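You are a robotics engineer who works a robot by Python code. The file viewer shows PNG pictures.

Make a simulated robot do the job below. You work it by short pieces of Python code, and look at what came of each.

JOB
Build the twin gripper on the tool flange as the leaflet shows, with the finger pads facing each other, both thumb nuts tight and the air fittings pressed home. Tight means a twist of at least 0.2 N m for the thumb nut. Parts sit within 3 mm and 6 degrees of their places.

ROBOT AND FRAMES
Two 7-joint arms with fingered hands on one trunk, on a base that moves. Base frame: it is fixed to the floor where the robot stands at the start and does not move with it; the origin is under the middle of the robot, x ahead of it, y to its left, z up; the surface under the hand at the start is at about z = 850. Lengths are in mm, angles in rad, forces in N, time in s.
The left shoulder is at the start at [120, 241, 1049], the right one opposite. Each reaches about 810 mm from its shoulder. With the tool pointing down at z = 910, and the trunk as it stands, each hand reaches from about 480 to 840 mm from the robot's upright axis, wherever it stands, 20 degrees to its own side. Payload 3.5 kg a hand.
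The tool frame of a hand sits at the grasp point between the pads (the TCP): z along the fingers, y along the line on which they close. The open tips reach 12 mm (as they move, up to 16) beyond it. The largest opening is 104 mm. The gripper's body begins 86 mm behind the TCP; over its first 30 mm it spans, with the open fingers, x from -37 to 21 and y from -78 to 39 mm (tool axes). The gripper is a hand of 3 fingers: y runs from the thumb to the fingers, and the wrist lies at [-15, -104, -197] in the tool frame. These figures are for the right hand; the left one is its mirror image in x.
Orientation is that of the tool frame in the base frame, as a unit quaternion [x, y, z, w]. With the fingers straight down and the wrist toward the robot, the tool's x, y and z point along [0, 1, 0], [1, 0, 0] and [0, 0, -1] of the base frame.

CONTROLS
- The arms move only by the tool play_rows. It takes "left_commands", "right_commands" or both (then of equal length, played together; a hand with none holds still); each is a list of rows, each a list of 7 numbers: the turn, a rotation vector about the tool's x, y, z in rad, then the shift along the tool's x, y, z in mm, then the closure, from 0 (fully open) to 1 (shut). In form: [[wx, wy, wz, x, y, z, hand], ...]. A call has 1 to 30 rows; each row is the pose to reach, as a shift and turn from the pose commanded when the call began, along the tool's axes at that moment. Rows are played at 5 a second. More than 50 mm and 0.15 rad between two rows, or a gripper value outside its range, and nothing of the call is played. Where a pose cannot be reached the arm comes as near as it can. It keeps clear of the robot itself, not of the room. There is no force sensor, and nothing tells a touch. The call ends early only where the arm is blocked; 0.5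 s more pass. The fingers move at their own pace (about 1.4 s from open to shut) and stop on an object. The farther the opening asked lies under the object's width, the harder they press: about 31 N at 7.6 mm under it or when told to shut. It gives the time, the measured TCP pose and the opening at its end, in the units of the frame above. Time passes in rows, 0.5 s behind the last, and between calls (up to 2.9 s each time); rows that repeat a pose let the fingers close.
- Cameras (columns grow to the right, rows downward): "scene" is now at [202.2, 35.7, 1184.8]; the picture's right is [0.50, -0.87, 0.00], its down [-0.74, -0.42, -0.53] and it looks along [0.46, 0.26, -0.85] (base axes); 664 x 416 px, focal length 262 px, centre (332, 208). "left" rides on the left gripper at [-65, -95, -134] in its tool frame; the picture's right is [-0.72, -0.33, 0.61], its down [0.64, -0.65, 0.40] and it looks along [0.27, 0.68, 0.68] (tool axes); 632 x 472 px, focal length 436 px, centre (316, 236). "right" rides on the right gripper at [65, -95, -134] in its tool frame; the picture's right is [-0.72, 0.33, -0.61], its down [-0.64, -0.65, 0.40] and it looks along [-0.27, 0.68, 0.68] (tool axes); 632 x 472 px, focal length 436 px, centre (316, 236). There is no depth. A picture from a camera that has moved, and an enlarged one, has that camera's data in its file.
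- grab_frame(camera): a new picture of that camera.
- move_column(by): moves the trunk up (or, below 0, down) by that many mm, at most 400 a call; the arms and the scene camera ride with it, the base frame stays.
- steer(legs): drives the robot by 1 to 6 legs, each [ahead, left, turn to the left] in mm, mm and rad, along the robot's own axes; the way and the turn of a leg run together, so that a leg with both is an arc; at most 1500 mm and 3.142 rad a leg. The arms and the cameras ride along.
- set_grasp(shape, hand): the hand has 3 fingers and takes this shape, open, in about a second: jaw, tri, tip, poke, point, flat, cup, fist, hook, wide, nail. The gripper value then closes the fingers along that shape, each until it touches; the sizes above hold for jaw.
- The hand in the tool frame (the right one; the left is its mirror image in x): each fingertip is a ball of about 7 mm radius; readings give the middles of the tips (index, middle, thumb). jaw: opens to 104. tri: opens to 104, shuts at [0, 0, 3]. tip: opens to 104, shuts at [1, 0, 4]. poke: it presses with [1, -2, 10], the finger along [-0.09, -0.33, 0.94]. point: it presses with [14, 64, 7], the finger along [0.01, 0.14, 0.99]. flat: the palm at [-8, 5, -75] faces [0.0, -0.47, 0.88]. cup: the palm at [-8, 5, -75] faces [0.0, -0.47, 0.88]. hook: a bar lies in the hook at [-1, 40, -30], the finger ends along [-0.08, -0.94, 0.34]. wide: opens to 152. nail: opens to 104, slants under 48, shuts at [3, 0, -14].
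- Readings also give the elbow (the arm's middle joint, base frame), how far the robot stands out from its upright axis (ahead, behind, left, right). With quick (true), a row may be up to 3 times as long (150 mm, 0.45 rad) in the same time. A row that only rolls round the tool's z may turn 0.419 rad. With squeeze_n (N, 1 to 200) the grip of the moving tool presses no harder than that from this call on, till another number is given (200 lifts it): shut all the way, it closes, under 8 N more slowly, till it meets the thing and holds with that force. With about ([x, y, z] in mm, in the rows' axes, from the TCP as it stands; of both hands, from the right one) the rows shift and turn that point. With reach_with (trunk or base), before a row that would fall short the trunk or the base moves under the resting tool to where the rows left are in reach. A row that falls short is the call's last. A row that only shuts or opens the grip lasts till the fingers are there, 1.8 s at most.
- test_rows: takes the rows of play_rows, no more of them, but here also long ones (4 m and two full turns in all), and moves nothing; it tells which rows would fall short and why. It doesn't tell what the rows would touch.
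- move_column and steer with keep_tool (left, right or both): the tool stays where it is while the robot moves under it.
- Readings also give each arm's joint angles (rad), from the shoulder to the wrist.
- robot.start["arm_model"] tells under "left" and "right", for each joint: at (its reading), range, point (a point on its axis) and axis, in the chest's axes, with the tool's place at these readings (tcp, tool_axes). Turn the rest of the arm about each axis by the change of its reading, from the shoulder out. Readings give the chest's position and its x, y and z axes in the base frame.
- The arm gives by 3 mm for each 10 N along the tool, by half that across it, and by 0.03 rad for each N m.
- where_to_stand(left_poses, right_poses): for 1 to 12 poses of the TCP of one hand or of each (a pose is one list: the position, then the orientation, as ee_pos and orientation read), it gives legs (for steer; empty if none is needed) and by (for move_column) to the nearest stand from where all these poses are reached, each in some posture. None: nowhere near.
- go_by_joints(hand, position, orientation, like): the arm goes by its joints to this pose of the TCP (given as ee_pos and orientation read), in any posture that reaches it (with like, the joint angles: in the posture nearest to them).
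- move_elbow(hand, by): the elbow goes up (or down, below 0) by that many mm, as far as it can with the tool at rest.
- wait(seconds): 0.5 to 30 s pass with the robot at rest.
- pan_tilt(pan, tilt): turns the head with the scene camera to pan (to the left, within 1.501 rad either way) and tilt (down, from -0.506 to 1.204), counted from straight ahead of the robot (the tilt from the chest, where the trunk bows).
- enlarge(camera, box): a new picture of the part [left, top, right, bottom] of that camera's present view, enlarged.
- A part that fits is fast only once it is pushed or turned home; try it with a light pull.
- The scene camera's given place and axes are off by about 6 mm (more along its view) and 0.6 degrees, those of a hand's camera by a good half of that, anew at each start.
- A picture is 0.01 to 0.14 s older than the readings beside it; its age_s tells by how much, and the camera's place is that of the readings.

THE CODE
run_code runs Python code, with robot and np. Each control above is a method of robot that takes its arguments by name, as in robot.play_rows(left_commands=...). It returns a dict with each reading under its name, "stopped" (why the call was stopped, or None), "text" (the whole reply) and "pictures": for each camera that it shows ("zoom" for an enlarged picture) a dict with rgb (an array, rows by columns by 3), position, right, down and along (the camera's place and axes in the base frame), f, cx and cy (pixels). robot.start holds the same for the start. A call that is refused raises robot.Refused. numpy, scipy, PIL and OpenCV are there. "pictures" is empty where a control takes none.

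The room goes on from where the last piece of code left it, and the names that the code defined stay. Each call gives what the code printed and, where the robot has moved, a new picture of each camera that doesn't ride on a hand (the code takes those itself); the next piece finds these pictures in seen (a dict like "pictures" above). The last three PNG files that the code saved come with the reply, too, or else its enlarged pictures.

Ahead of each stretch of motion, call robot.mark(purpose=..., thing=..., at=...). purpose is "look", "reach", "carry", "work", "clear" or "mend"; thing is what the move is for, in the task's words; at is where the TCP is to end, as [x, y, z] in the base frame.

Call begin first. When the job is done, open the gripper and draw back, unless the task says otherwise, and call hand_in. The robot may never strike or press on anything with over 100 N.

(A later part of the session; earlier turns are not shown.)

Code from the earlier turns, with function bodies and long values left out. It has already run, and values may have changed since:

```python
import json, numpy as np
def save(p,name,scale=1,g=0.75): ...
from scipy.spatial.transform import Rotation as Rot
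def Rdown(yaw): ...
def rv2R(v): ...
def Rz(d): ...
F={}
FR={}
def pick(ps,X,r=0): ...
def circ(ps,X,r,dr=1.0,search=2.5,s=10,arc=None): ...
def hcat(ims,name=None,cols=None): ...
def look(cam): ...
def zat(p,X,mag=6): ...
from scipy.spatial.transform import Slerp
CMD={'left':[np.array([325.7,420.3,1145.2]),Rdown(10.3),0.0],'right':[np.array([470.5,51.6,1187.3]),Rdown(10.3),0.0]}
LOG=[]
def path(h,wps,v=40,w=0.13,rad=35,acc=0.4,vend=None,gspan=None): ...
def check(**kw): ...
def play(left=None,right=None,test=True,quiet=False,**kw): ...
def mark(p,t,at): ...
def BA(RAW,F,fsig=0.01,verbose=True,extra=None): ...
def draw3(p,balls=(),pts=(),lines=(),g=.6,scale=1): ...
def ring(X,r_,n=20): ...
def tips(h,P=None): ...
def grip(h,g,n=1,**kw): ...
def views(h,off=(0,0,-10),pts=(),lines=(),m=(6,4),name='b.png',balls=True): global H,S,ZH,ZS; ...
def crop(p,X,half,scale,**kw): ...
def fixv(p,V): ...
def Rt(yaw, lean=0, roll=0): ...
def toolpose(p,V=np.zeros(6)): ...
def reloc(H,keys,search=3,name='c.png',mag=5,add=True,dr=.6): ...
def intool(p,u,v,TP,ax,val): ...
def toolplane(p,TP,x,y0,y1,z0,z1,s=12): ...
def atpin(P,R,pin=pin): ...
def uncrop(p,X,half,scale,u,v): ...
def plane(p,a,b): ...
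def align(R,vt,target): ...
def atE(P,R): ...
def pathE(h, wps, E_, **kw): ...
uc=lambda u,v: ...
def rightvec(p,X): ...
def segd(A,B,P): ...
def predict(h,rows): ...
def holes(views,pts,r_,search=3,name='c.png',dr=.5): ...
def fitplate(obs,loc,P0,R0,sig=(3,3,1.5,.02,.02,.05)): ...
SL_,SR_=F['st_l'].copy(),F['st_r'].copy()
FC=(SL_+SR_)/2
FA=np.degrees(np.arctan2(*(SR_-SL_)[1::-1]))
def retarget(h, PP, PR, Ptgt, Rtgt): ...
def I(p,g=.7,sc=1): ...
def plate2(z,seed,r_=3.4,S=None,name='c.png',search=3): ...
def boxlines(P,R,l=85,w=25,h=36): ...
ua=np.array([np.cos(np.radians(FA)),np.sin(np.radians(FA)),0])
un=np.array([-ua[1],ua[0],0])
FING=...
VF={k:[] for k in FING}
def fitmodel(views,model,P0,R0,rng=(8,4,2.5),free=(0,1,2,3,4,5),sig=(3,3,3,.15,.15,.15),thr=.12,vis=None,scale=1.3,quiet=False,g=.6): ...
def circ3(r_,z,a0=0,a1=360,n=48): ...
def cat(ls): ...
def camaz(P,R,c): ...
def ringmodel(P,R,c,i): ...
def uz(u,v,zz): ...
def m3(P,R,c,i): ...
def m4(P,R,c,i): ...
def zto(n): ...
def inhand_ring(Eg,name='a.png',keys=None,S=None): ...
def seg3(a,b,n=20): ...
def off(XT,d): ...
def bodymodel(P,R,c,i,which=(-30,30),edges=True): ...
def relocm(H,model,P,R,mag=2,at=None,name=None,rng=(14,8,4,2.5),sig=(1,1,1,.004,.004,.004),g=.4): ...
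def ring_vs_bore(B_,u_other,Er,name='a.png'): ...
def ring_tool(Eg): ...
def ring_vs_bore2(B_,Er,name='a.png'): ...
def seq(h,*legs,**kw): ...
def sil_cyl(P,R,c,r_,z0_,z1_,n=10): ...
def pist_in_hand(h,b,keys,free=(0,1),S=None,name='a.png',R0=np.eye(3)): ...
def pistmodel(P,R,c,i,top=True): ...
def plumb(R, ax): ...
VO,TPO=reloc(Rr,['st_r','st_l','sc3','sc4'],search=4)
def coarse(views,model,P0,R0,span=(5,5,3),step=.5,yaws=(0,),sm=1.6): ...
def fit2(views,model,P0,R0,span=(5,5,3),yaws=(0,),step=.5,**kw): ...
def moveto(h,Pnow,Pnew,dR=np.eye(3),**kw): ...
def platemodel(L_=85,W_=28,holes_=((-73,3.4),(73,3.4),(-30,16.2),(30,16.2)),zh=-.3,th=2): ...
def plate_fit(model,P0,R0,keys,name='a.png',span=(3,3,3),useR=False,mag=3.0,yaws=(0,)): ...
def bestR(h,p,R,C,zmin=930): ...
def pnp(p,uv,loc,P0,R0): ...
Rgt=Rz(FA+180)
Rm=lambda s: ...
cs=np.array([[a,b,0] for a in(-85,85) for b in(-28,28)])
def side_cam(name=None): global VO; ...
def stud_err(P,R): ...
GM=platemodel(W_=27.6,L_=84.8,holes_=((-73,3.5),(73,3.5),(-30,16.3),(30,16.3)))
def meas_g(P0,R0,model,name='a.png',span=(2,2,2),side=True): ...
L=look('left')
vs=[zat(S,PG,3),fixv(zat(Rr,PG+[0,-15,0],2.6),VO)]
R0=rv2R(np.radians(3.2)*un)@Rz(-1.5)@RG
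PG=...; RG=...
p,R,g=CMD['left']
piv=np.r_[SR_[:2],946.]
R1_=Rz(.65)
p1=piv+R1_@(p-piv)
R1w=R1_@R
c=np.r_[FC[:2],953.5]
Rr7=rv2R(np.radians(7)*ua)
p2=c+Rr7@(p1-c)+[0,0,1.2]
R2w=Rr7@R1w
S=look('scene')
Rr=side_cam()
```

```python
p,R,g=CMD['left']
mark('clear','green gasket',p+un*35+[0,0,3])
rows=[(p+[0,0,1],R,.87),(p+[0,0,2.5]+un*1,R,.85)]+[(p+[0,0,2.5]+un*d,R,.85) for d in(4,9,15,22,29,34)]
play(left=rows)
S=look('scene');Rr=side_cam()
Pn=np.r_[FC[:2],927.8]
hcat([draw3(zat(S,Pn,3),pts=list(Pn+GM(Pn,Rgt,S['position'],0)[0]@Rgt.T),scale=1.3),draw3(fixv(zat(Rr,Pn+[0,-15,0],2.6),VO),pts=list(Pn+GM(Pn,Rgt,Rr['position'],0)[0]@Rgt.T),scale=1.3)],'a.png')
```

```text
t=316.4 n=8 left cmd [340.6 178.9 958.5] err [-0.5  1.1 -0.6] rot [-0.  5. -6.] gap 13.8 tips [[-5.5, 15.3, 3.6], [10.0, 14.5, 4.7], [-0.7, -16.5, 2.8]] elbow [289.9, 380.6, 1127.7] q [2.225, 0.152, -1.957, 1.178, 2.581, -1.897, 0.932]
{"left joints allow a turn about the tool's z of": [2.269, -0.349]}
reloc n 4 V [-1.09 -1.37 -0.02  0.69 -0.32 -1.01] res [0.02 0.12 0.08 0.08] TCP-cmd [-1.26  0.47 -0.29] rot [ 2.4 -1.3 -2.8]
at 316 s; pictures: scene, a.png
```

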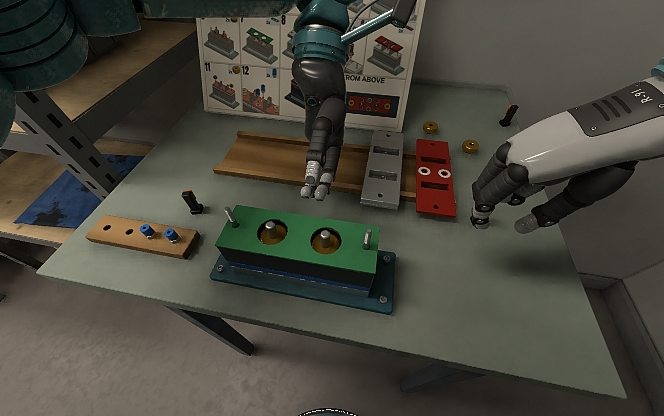

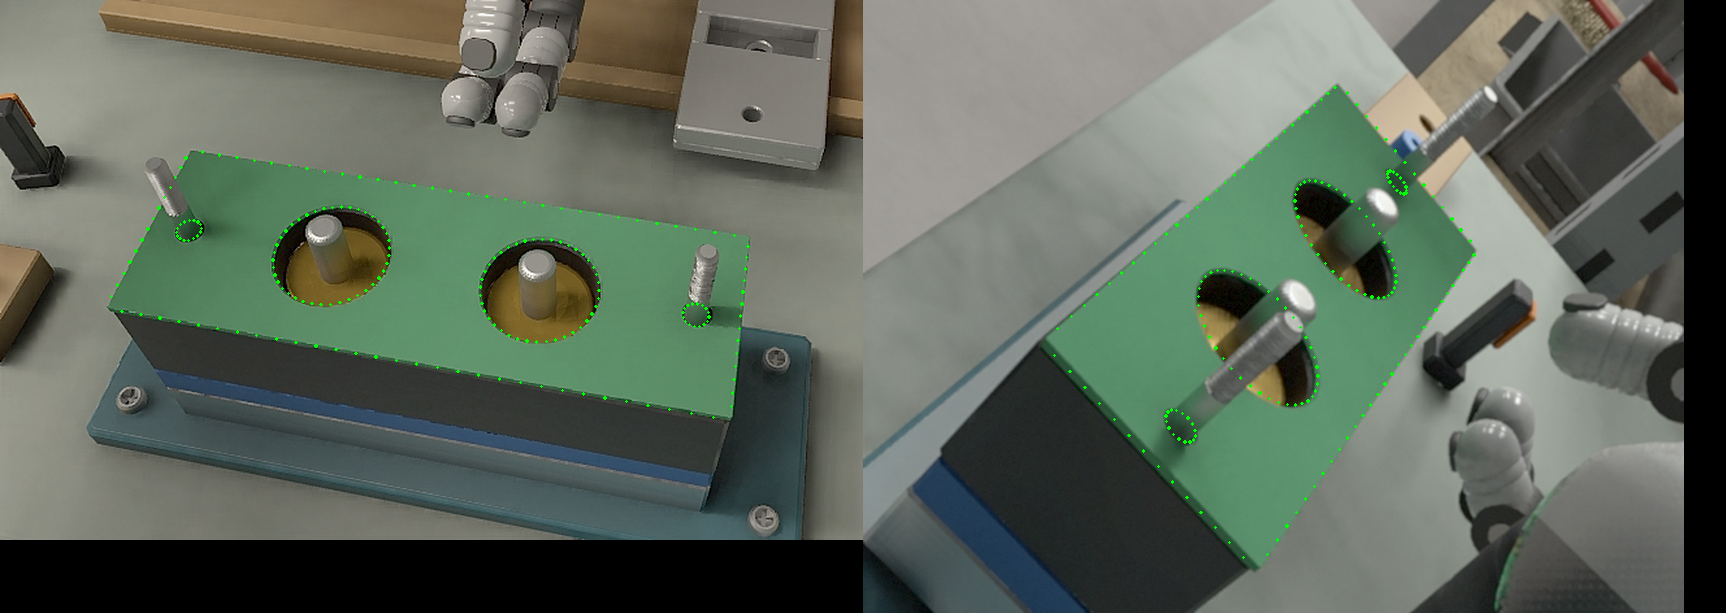

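```python
YC=(F['gy_sn']+F['gy_sf'])/2;YC[2]=866.3;d_=F['gy_sf']-F['gy_sn'];YA=np.degrees(np.arctan2(d_[1],d_[0]));print(YC,YA)
Ry=Rdown(YA-90);GJ=np.array([1.0,-1.5,5.0]);Pg=YC-Ry@GJ
p,R,g=CMD['left'];sl=Slerp([0,1],Rot.from_matrix([R,Ry]))
rl=path('left',[([410,160,975],sl(.5).as_matrix(),.6),(Pg+[0,0,60],Ry,.36),(Pg+[0,0,26],Ry,.36)],v=38,w=.13,rad=25,vend=6)
predict('left',rl);print(len(rl),check(left=rl+[(Pg,Ry,.36)]))
mark('reach','grey guide plate',Pg)
play(left=rl,squeeze_n=200)
S=look('scene');L=look('left')
VL,TPL=reloc(L,['gy_sn','rd_sn','rd_pl','rd_pr','nut2'],search=4)
t=tips('left',TPL);Rq=Rz(YA);print([(Rq.T@(x-YC)).round(1) for x in t],'plate in tool',TPL[1].T@(YC-TPL[0]))
hcat([draw3(zat(S,YC+[0,0,15],4),balls=[(x,7) for x in t],scale=1.3),draw3(fixv(zat(L,YC+[0,0,20],1.6),VL),balls=[(x,7) for x in t],scale=1.3)],'a.png')
```

```text
[488.6044615  117.73156538 866.3       ] 5.793450352243452
min clear post/leaflet/stud, elbow z [  93.   97.  112. 1067.] end q [ 1.98  0.26 -1.53  1.31  2.04 -1.13 -0.67] elbow [ 292.  416. 1067.]
20 ['every row is in reach']
t=320.9 n=20 left cmd [487.8 116.1 897.3] err [-1.3  1.   0. ] rot [-2. -0.  5.] gap 68.3 tips [[-6.4, 40.0, 3.6], [11.0, 40.1, 3.8], [-0.1, -40.6, 3.0]] elbow [289.3, 417.1, 1066.9] q [1.963, 0.262, -1.531, 1.307, 2.028, -1.129, -0.668]
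{"left joints allow a turn about the tool's z of": [0.873, -2.967]}
reloc n 2 V [-0.9   0.31 -2.44  0.44 -0.15  0.1 ] res [0.4  0.36] TCP-cmd [-0.05  1.85  1.2 ] rot [0.2 0.8 1.7]
[array([ -7.2, -39.7,  28.6]), array([ 10.2, -39.7,  28.4]), array([-1. , 40.9, 29.2])] plate in tool [ 0.88777633  0.35407189 32.20016914]
at 321 s; pictures: scene, c.png, a.png
```

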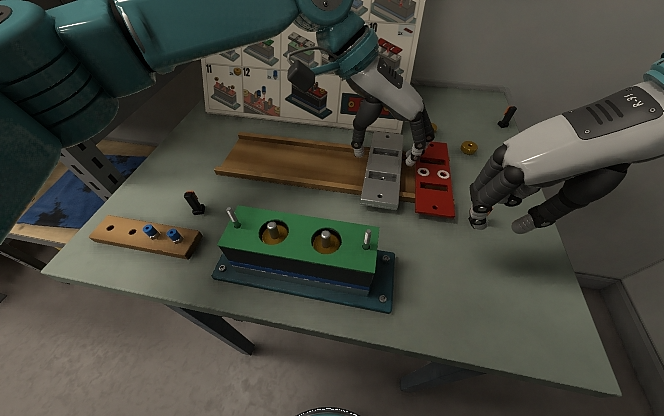

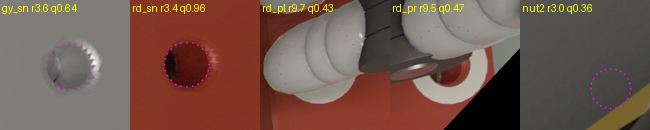

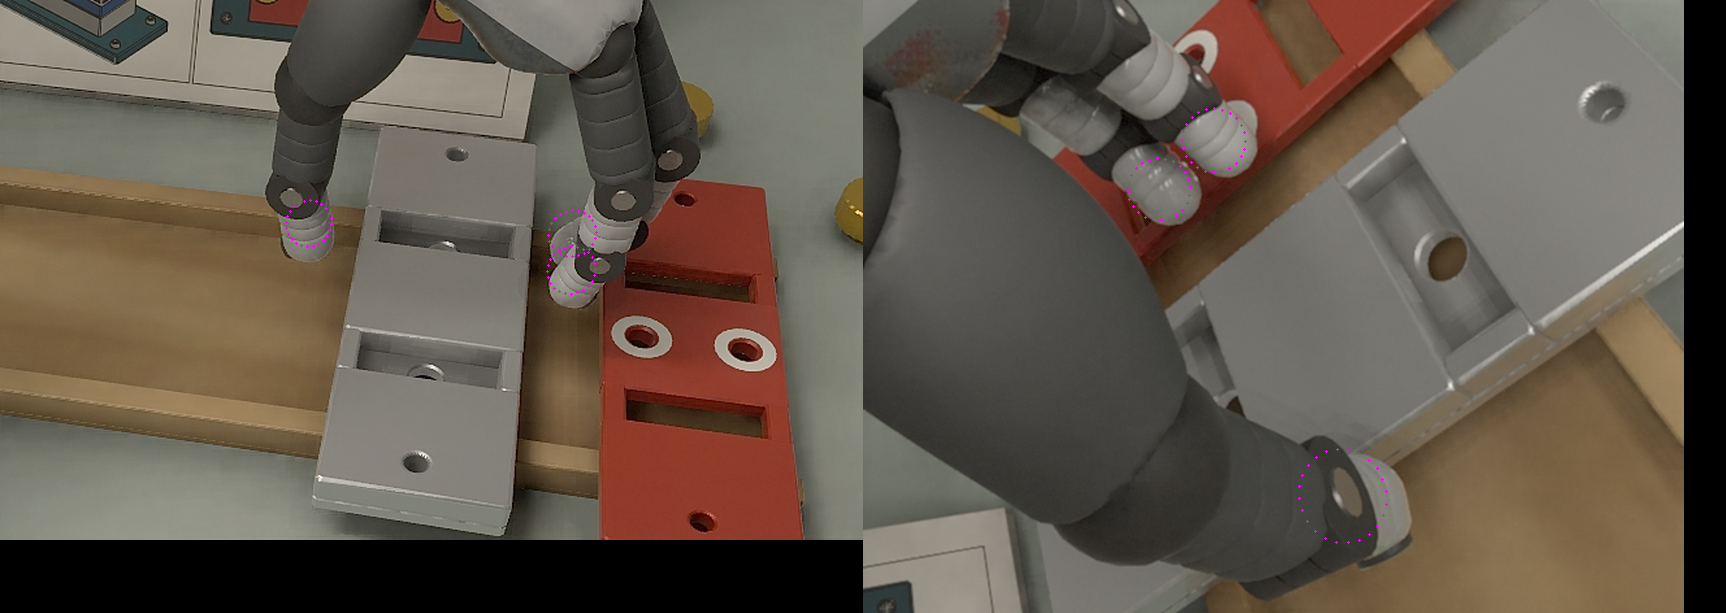

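```python
p,R,g=CMD['left'];p2=p+[0,-.6,-26.3]
play(left=path('left',[(p2,None,.38)],v=9,vend=1.5))
play(left=[(p2,R,1)]*2,test=False,squeeze_n=20)
def greymodel(P,R,c,i):
    cl=R.T@(c-P);Ls=[off(circ3(3.7,-.5,n=16),[u,0,0]) for u in(-73,73)];W_=27.7;L_=84.7
    for s in(-1,1):
        Ls.append(seg3([-80,s*W_,-.4],[80,s*W_,-.4],30));Ls.append(seg3([s*L_,-24,-.4],[s*L_,24,-.4],14))
        for u in(-30,30): Ls.append(seg3([u+s*8.7,-20,-.3],[u+s*8.7,20,-.3],10))
    return cat(Ls)
PY,RY,TP=plate_fit(greymodel,np.r_[YC[:2],873.3],Rz(YA),['rd_sn'],span=(2,2,2))
```

```text
t=322.6 n=7 left cmd [487.8 115.5 871. ] err [-0.4  1.8 -0.6] rot [0. 0. 5.] gap 66.7 tips [[-6.4, 40.0, 3.6], [11.0, 40.1, 3.8], [0.0, -40.0, 3.0]] elbow [290.2, 416.7, 1053.9] q [1.913, 0.267, -1.543, 1.321, 1.991, -1.093, -0.677]
{"left joints allow a turn about the tool's z of": [0.873, -3.142]}
t=324.1 n=2 left cmd [487.8 115.5 871. ] err [-0.3  1.7 -0.7] rot [0. 0. 5.] gap 48.2 tips [[-6.2, 32.3, 4.3], [11.0, 32.7, 4.8], [0.8, -32.4, 2.6]] elbow [290.2, 416.7, 1053.9] q [1.913, 0.265, -1.543, 1.321, 1.991, -1.093, -0.677]
{"left joints allow a turn about the tool's z of": [0.873, -3.142]}
reloc n 1 V [-0.93 -0.44 -0.01  0.09 -0.17 -0.07] res [0.03] TCP-cmd [ 0.03 -0.36 -1.32] rot [0.7 1.4 1. ]
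fit P [488.44 116.89 872.98] d [-0.16  0.15  0.68] rot deg [-0.37 -0.24 -0.38] inl [0.72, 0.53]
in tool [ 0.81 -1.64 -3.3 ] normal [-0.005 -0.008 -1.   ] long [ 1.     0.008 -0.005]
at 324 s; pictures: scene, a.png
```

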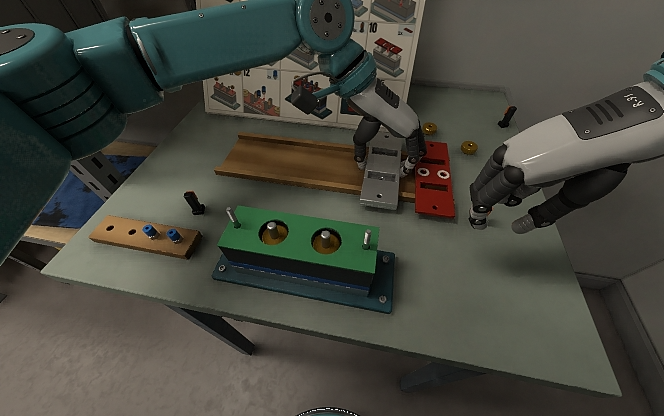

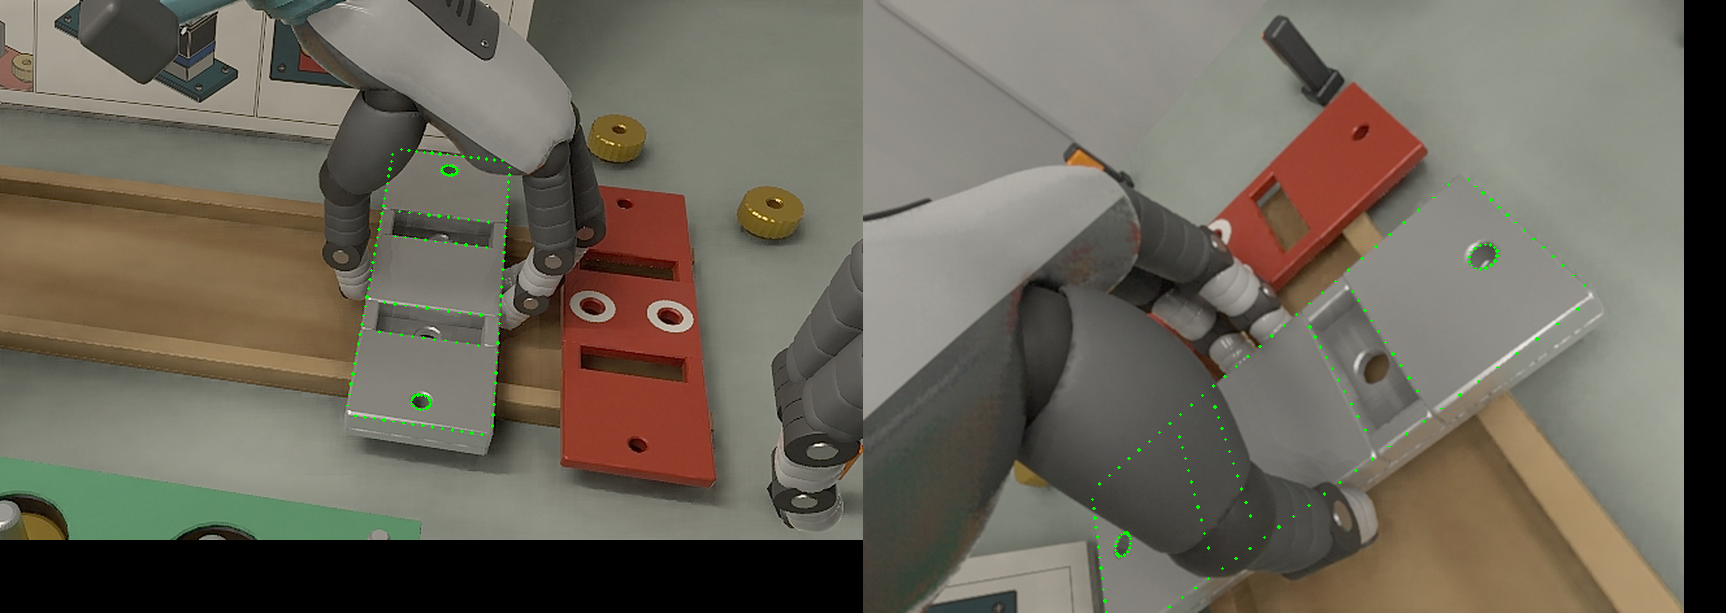

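```python
p,R,g=CMD['left']
mark('carry','grey guide plate',np.r_[FC[:2],938])
play(left=path('left',[(p+[0,0,24],None)],v=10))
PY,RY,TP=plate_fit(greymodel,PY+[0,0,24],RY,['rd_sn'],span=(2,2,2))
EY=TP[1].T@(PY-TP[0]);RYt=TP[1].T@RY
Rtool=Rz(FA)@RYt.T;p,R,g=CMD['left'];E0=p+R@EY
sl=Slerp([0,1],Rot.from_matrix([R,Rtool]));Rm=lambda s:sl(s).as_matrix()
c_=np.array([2.5,1.0,1.2])
rl=pathE('left',[(E0+[-10,5,70],Rm(.08)),([380,165,1005],Rm(.55)),(np.r_[FC[:2],1003]+c_,Rtool),(np.r_[FC[:2],979]+c_,Rtool)],EY,v=32,w=.11,rad=25,vend=4)
predict('left',rl);print(len(rl),check(left=rl+[(rl[-1][0]-[0,0,38],Rtool,1)]))
for r_ in rl[::2]:
    W=r_[0]+(EY+(cs-[0,0,14])@RYt.T)@r_[1].T;print(r_[0].round(0),W.min(0).round(0),W.max(0).round(0))
```

```text
t=325.4 n=5 left cmd [487.8 115.5 895. ] err [-0.4  2.1 -0.5] rot [-2. -0.  5.] gap 47.4 tips [[-6.2, 31.1, 3.6], [11.0, 32.7, 4.8], [0.8, -32.4, 2.6]] elbow [288.9, 415.6, 1063.9] q [1.946, 0.262, -1.513, 1.307, 2.007, -1.138, -0.663]
{"left joints allow a turn about the tool's z of": [0.873, -2.967]}
reloc n 1 V [ 0.38 -0.27 -0.14  0.07  0.09  0.01] res [0.01] TCP-cmd [ 0.55  0.38 -1.26] rot [-2.7  1.   1.9]
fit P [488.74 117.87 896.9 ] d [ 0.3  -0.02 -0.08] rot deg [ 0.1   0.81 -0.01] inl [0.74, 0.44]
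in tool [ 0.62 -1.88 -3.17] normal [ 0.009 -0.001 -1.   ] long [1.    0.009 0.009]
min clear post/leaflet/stud, elbow z [  87.  107.  100. 1069.] end q [ 1.97  0.28 -1.23  1.69  2.41 -1.95 -1.51] elbow [ 289.  422. 1076.]
21 ['every row is in reach']
[486. 116. 907.] [400.  84. 895.] [573. 152. 897.]
[477. 121. 954.] [392.  92. 942.] [564. 153. 944.]
[450. 132. 975.] [362.  87. 964.] [541. 181. 965.]
[422. 145. 986.] [334.  85. 974.] [512. 208. 975.]
[394. 157. 996.] [311.  84. 985.] [480. 232. 985.]
[ 366.  166. 1001.] [291.  84. 990.] [444. 250. 991.]
[ 338.  172. 1001.] [274.  85. 990.] [404. 261. 991.]
[ 312.  178. 1001.] [262.  88. 990.] [365. 267. 991.]
[290. 182. 997.] [252.  93. 986.] [332. 270. 986.]
[286. 183. 989.] [252.  95. 978.] [325. 270. 978.]
[286. 183. 977.] [252.  95. 966.] [325. 270. 966.]
at 325 s; pictures: scene, a.png
```

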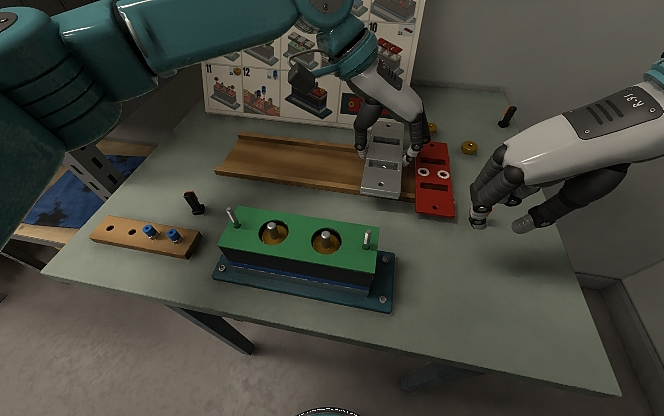

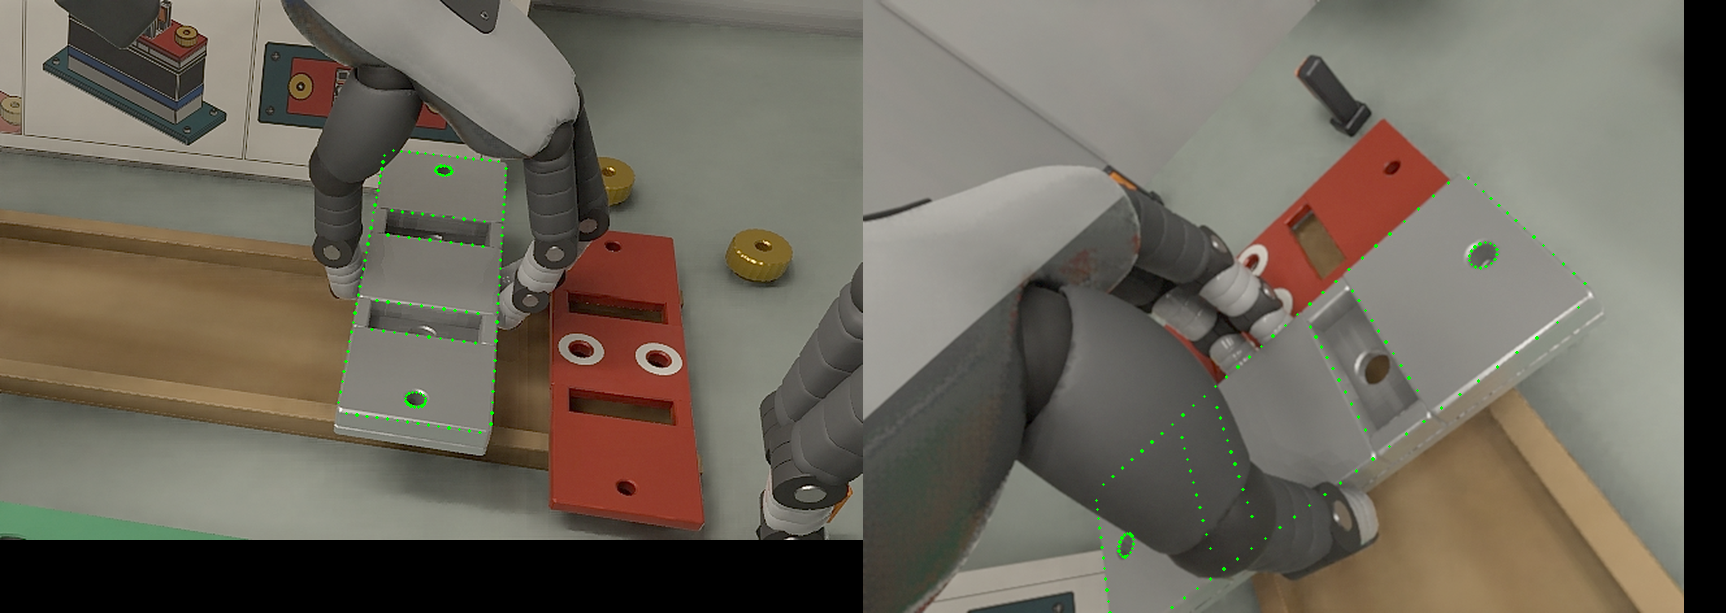

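```python
play(left=rl)
PY,RY=meas_g(np.r_[FC[:2],979],Rz(FA),greymodel,span=(4,4,3))
```

```text
t=330.1 n=21 left cmd [286.2 182.8 977. ] err [ 0.3  0.4 -1.2] rot [3. 2. 0.] gap 47.4 tips [[-6.2, 31.1, 3.6], [11.0, 32.7, 4.8], [0.8, -32.4, 2.6]] elbow [287.6, 421.5, 1076.8] q [1.988, 0.284, -1.244, 1.695, 2.421, -1.944, -1.511]
{"left joints allow a turn about the tool's z of": [1.396, -4.887]}
reloc n 2 V [-0.63 -0.72 -2.49  1.55 -0.03 -3.7 ] res [0.6  0.42] TCP-cmd [-0.76 -1.19  1.42] rot [ 2.8 -2.8 -0.6]
fit P [285.51 181.88 979.79] d [ 0.32 -0.08 -0.21] rot deg [ 0.25 -0.97 -0.2 ] inl [0.47, 0.54]
holes-studs L [ 0.08  0.43 21.12] R [-0.43  0.42 20.79] normal [-0.017 -0.004  1.   ]
at 330 s; pictures: scene, a.png
```

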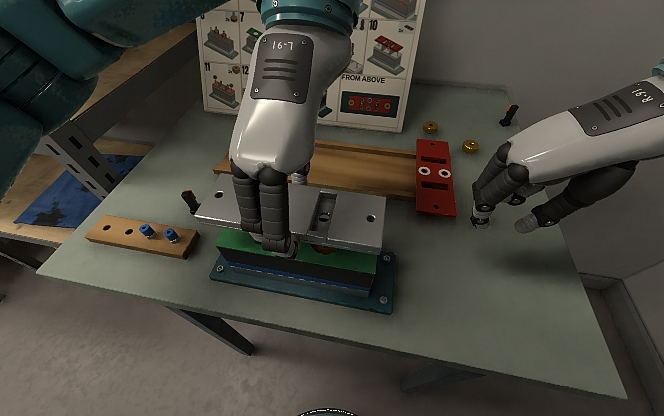

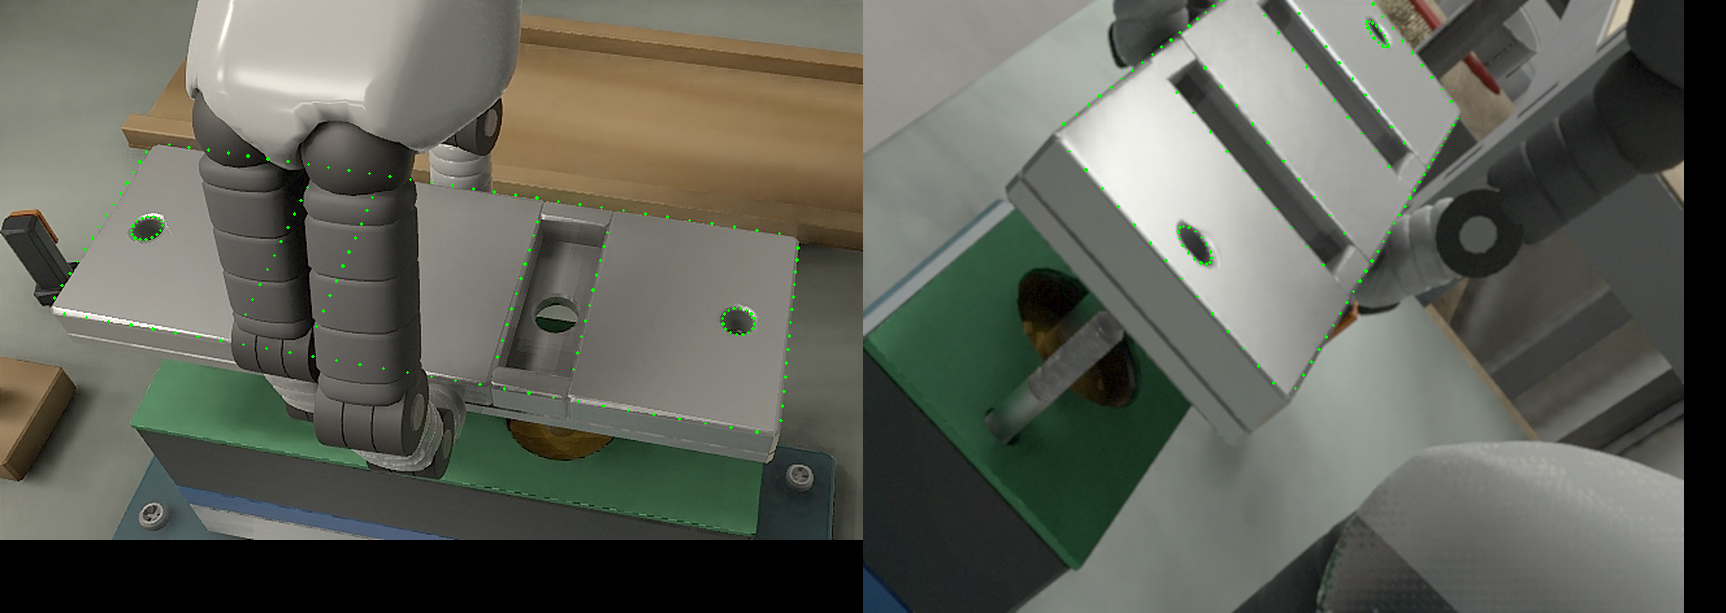

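```python
def abs_cam(p,TP):
    # picture of a hand camera placed by a known true tool pose
    h=p['camname'];tp,tR=toolpose(p);Rw=TP[1]@tR.T
    q=dict(p);q.update(position=TP[0]+Rw@(p['position']-tp),right=Rw@p['right'],down=Rw@p['down'],along=Rw@p['along']);return q
TPO=(CMD['right'][0]+[-1.28,.45,-.27],rv2R(np.array([2.5,-1.3,-2.8])*1e-3)@CMD['right'][1])
def meas_g(P0,R0,model,name='a.png',span=(2,2,2)):
    S=look('scene');Rr=look('right')
    for k in('sc4',):
        c=circ(abs_cam(zat(Rr,F[k],6),TPO),F[k],FR[k],dr=.4,search=2);print(k,'seen off by',(c['X']-F[k])[:2].round(2),round(c['q'],2))
    vs=[zat(S,P0,3),abs_cam(zat(Rr,P0+[0,-15,0],2.6),TPO)]
    P,R=fit2(vs,model,P0,R0,span=span,vis=name,scale=1.3,rng=(8,5,3,2.5),sig=(3,3,3,.1,.1,.1));stud_err(P,R);return P,R
PY,RY=meas_g(PY,RY,greymodel)
S=look('scene');plate2(PY[2]-.8,[SL_,SR_],3.5,S=S);
```

```text
sc4 seen off by [-0.66  0.54] 0.54
fit P [285.84 181.96 978.96] d [0.33 0.08 0.17] rot deg [-0.04  0.34  0.04] inl [0.66, 0.64]
holes-studs L [ 0.36  0.5  20.28] R [-0.05  0.5  19.98] normal [-0.011 -0.004  1.   ]
L [279.01 254.98 978.16] R [293.32 109.61 978.16] dist 146.07 centre-FC [0.48 0.84] ang-FA -0.18 errL [0.71 0.88] errR [0.25 0.81]
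at 330 s; pictures: a.png, c.png
```

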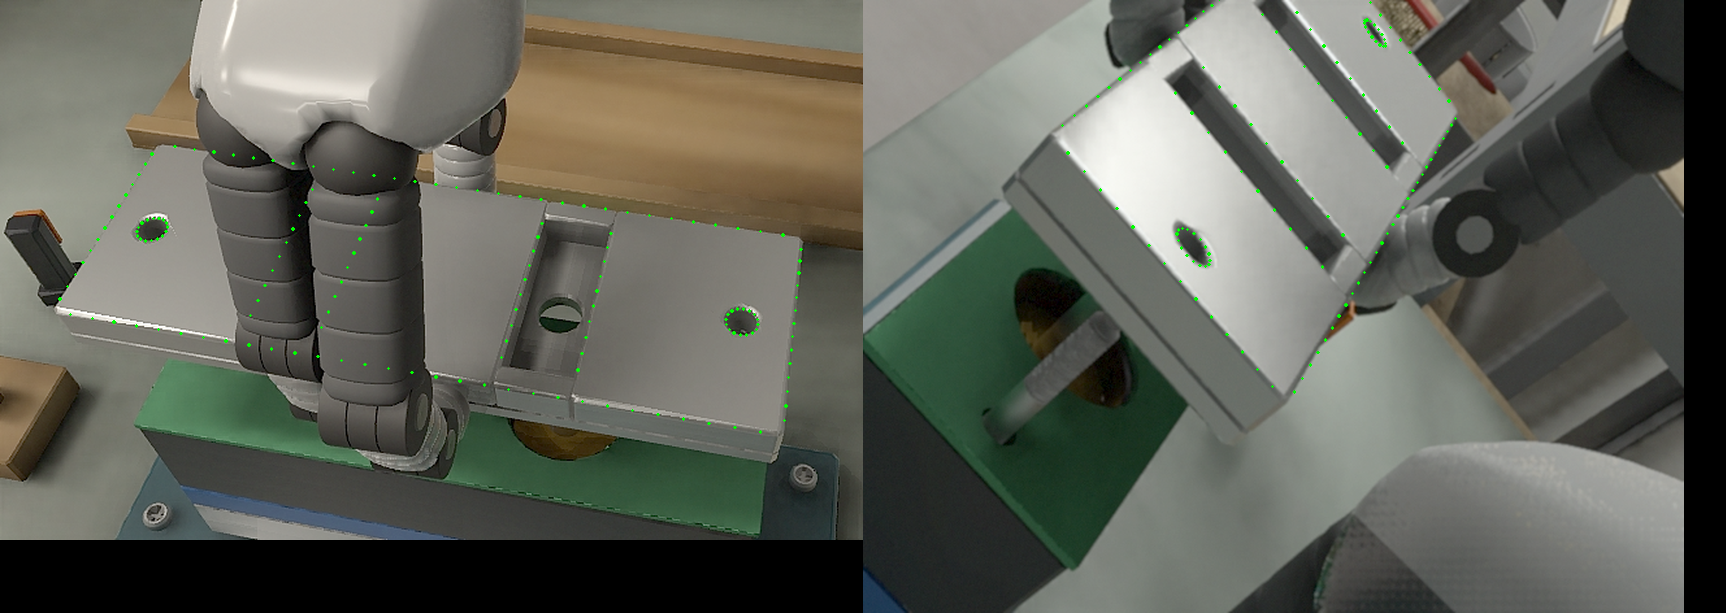

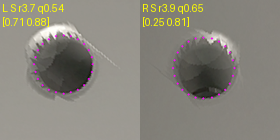

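```python
p,R,g=CMD['left']
play(left=path('left',[(p+[-.2,-.5,-4],None),(p+[-.2,-.5,-23],None)],v=4,rad=1))
PY,RY=meas_g(PY-[0,0,23],RY,greymodel,span=(2,2,4))
```

```text
t=332.0 n=8 left cmd [286.  182.3 954. ] err [-0.1  0.7 -0. ] rot [2. 0. 0.] gap 46.8 tips [[-6.2, 31.1, 3.6], [11.0, 32.7, 4.8], [0.8, -32.4, 2.6]] elbow [286.2, 431.3, 1074.3] q [1.984, 0.307, -1.323, 1.73, 2.396, -1.881, -1.562]
{"left joints allow a turn about the tool's z of": [1.571, -2.443]}
sc4 seen off by [-0.63  0.77] 0.56
fit P [285.25 180.78 956.63] d [-0.09  0.33  0.17] rot deg [-0.76 -0.17 -0.05] inl [0.57, 0.77]
holes-studs L [-0.17 -0.67 -3.04] R [-0.7  -0.67 -1.36] normal [-0.014  0.01   1.   ]
at 332 s; pictures: scene, a.png
```

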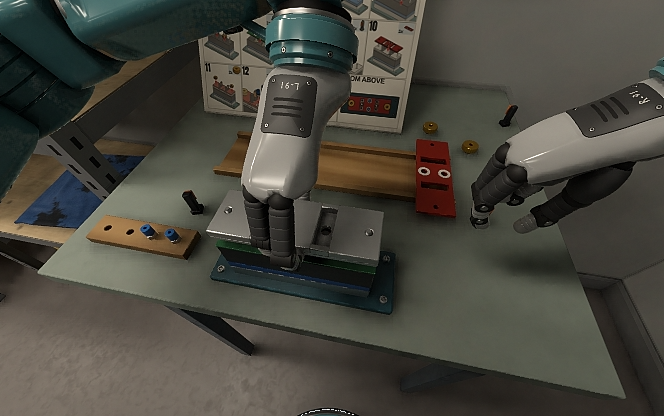

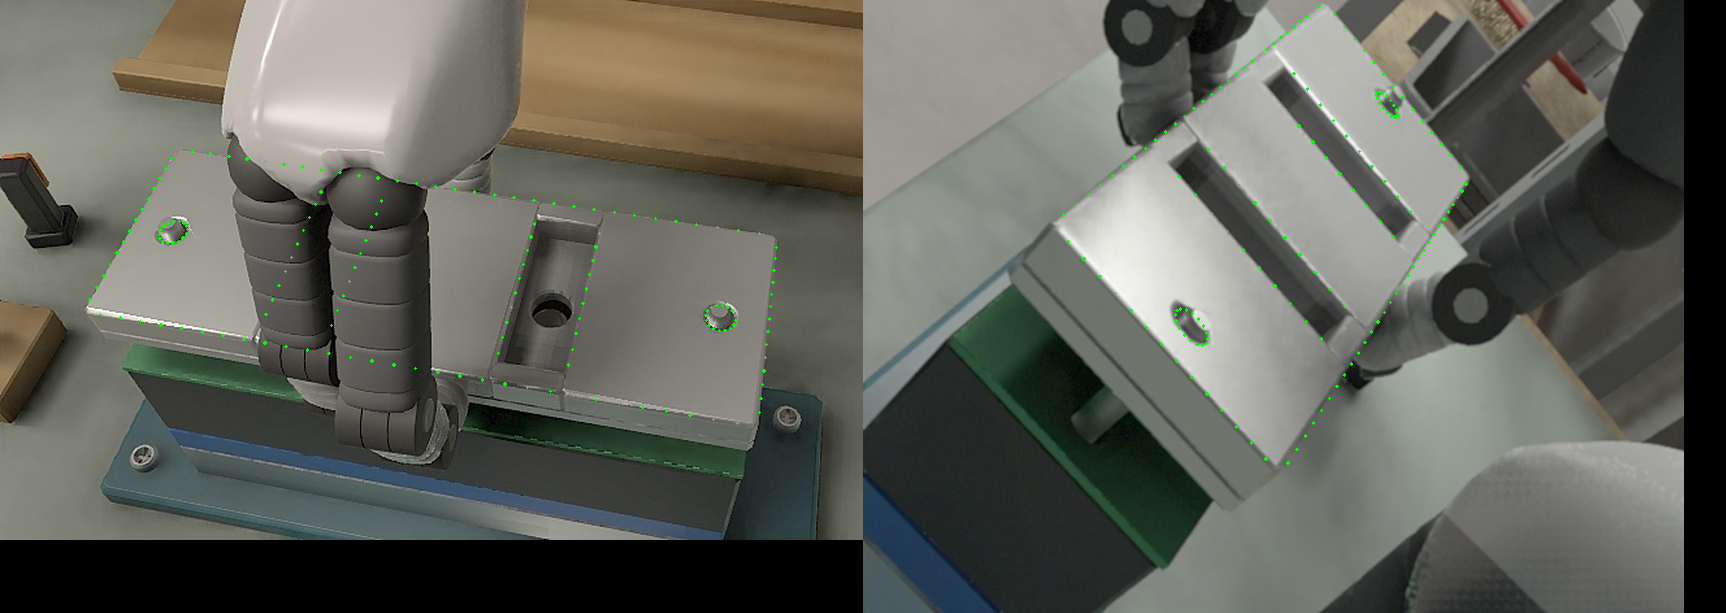

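```python
p,R,g=CMD['left']
play(left=path('left',[(p+[.4,.5,-3],None),(p+[.4,.5,-15.6],None)],v=4,rad=1,vend=1))
mark('clear','grey guide plate',CMD['left'][0]+[0,0,55])
grip('left',.33,1)
PY,RY=meas_g(np.r_[FC[:2],941.8],Rz(FA),greymodel,span=(2,2,3))
```

```text
t=333.5 n=7 left cmd [286.4 182.8 938.4] err [-0.1  1.5  1.3] rot [ 4. -1. -2.] gap 46.9 tips [[-6.2, 31.1, 3.6], [11.0, 32.7, 4.8], [0.8, -32.4, 2.6]] elbow [284.1, 430.0, 1070.1] q [1.958, 0.316, -1.347, 1.745, 2.365, -1.861, -1.583]
{"left joints allow a turn about the tool's z of": [1.571, -2.269]}
t=334.7 n=1 left cmd [286.4 182.8 938.4] err [-0.   0.5 -1.3] rot [ 4. -1. -2.] gap 70.2 tips [[-6.2, 41.9, 4.4], [10.8, 42.3, 3.7], [-0.1, -43.3, 3.2]] elbow [285.0, 432.8, 1068.0] q [1.955, 0.316, -1.349, 1.747, 2.361, -1.861, -1.585]
{"left joints allow a turn about the tool's z of": [1.571, -2.269]}
sc4 seen off by [-0.05  0.16] 0.9
fit P [285.96 181.   941.56] d [0.27 0.05 0.26] rot deg [-0.02  0.01 -0.25] inl [0.61, 0.71]
holes-studs L [  0.59  -0.44 -17.32] R [ -0.04  -0.46 -17.22] normal [0. 0. 1.]
at 335 s; pictures: scene, a.png
```

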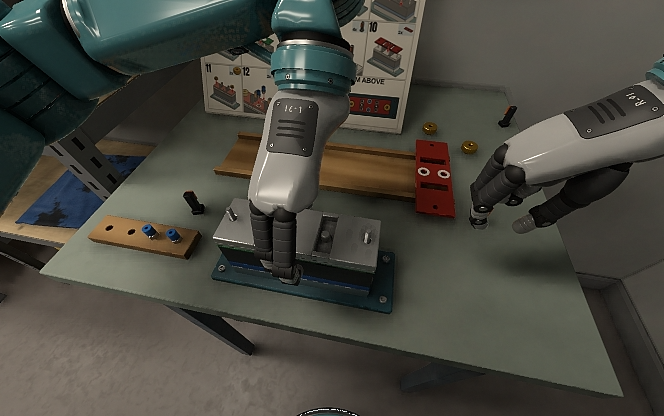

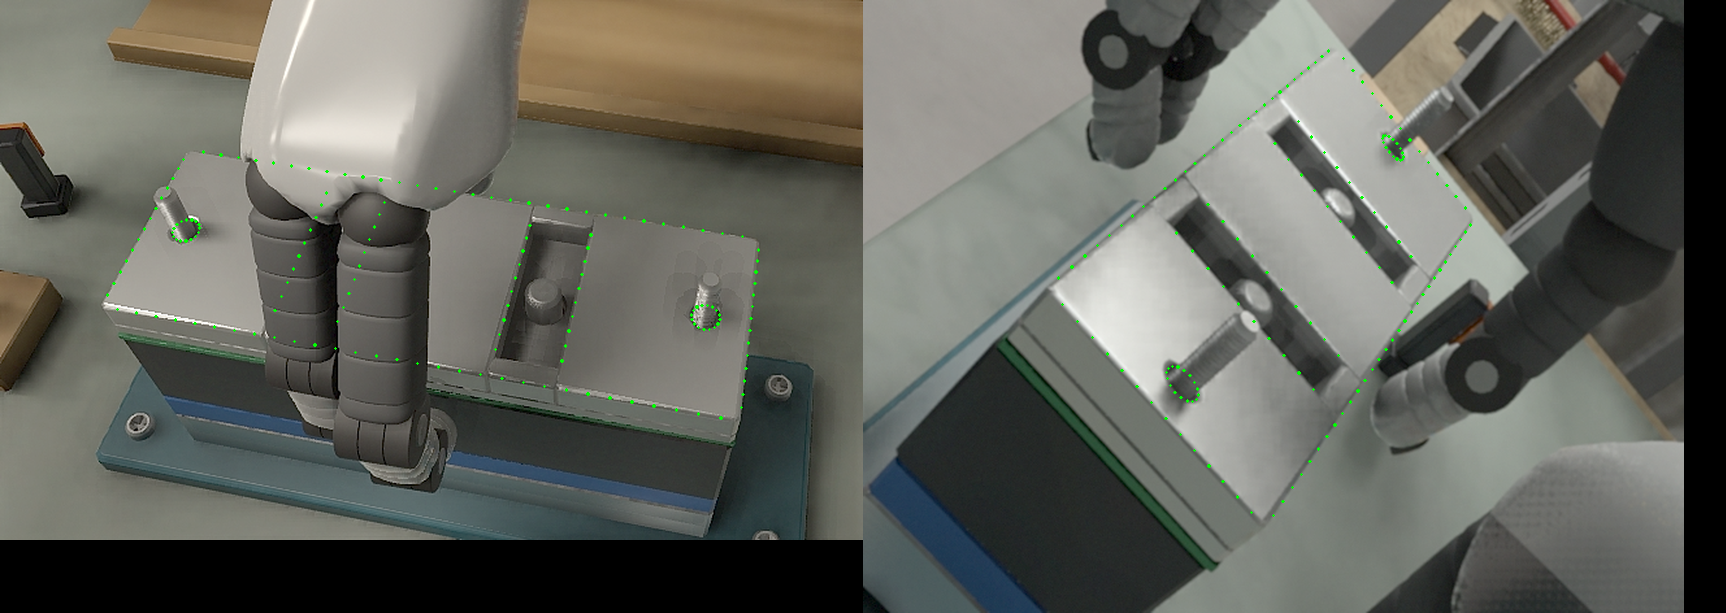

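```python
ims=[]
for k in 'ABCD':
    for p in VF[k]:
        if pick(p,FING[k],0) is None: continue
        half=int(32*p['f']/np.linalg.norm(FING[k]-p['position']))
        ims.append(crop(p,FING[k],half,240/half,g=.45).resize((460,460)))
print([len(VF[k]) for k in 'ABCD'],len(ims))
hcat(ims,'a.png',cols=4)
```

```text
[3, 3, 3, 2] 11
at 335 s; pictures: a.png
```

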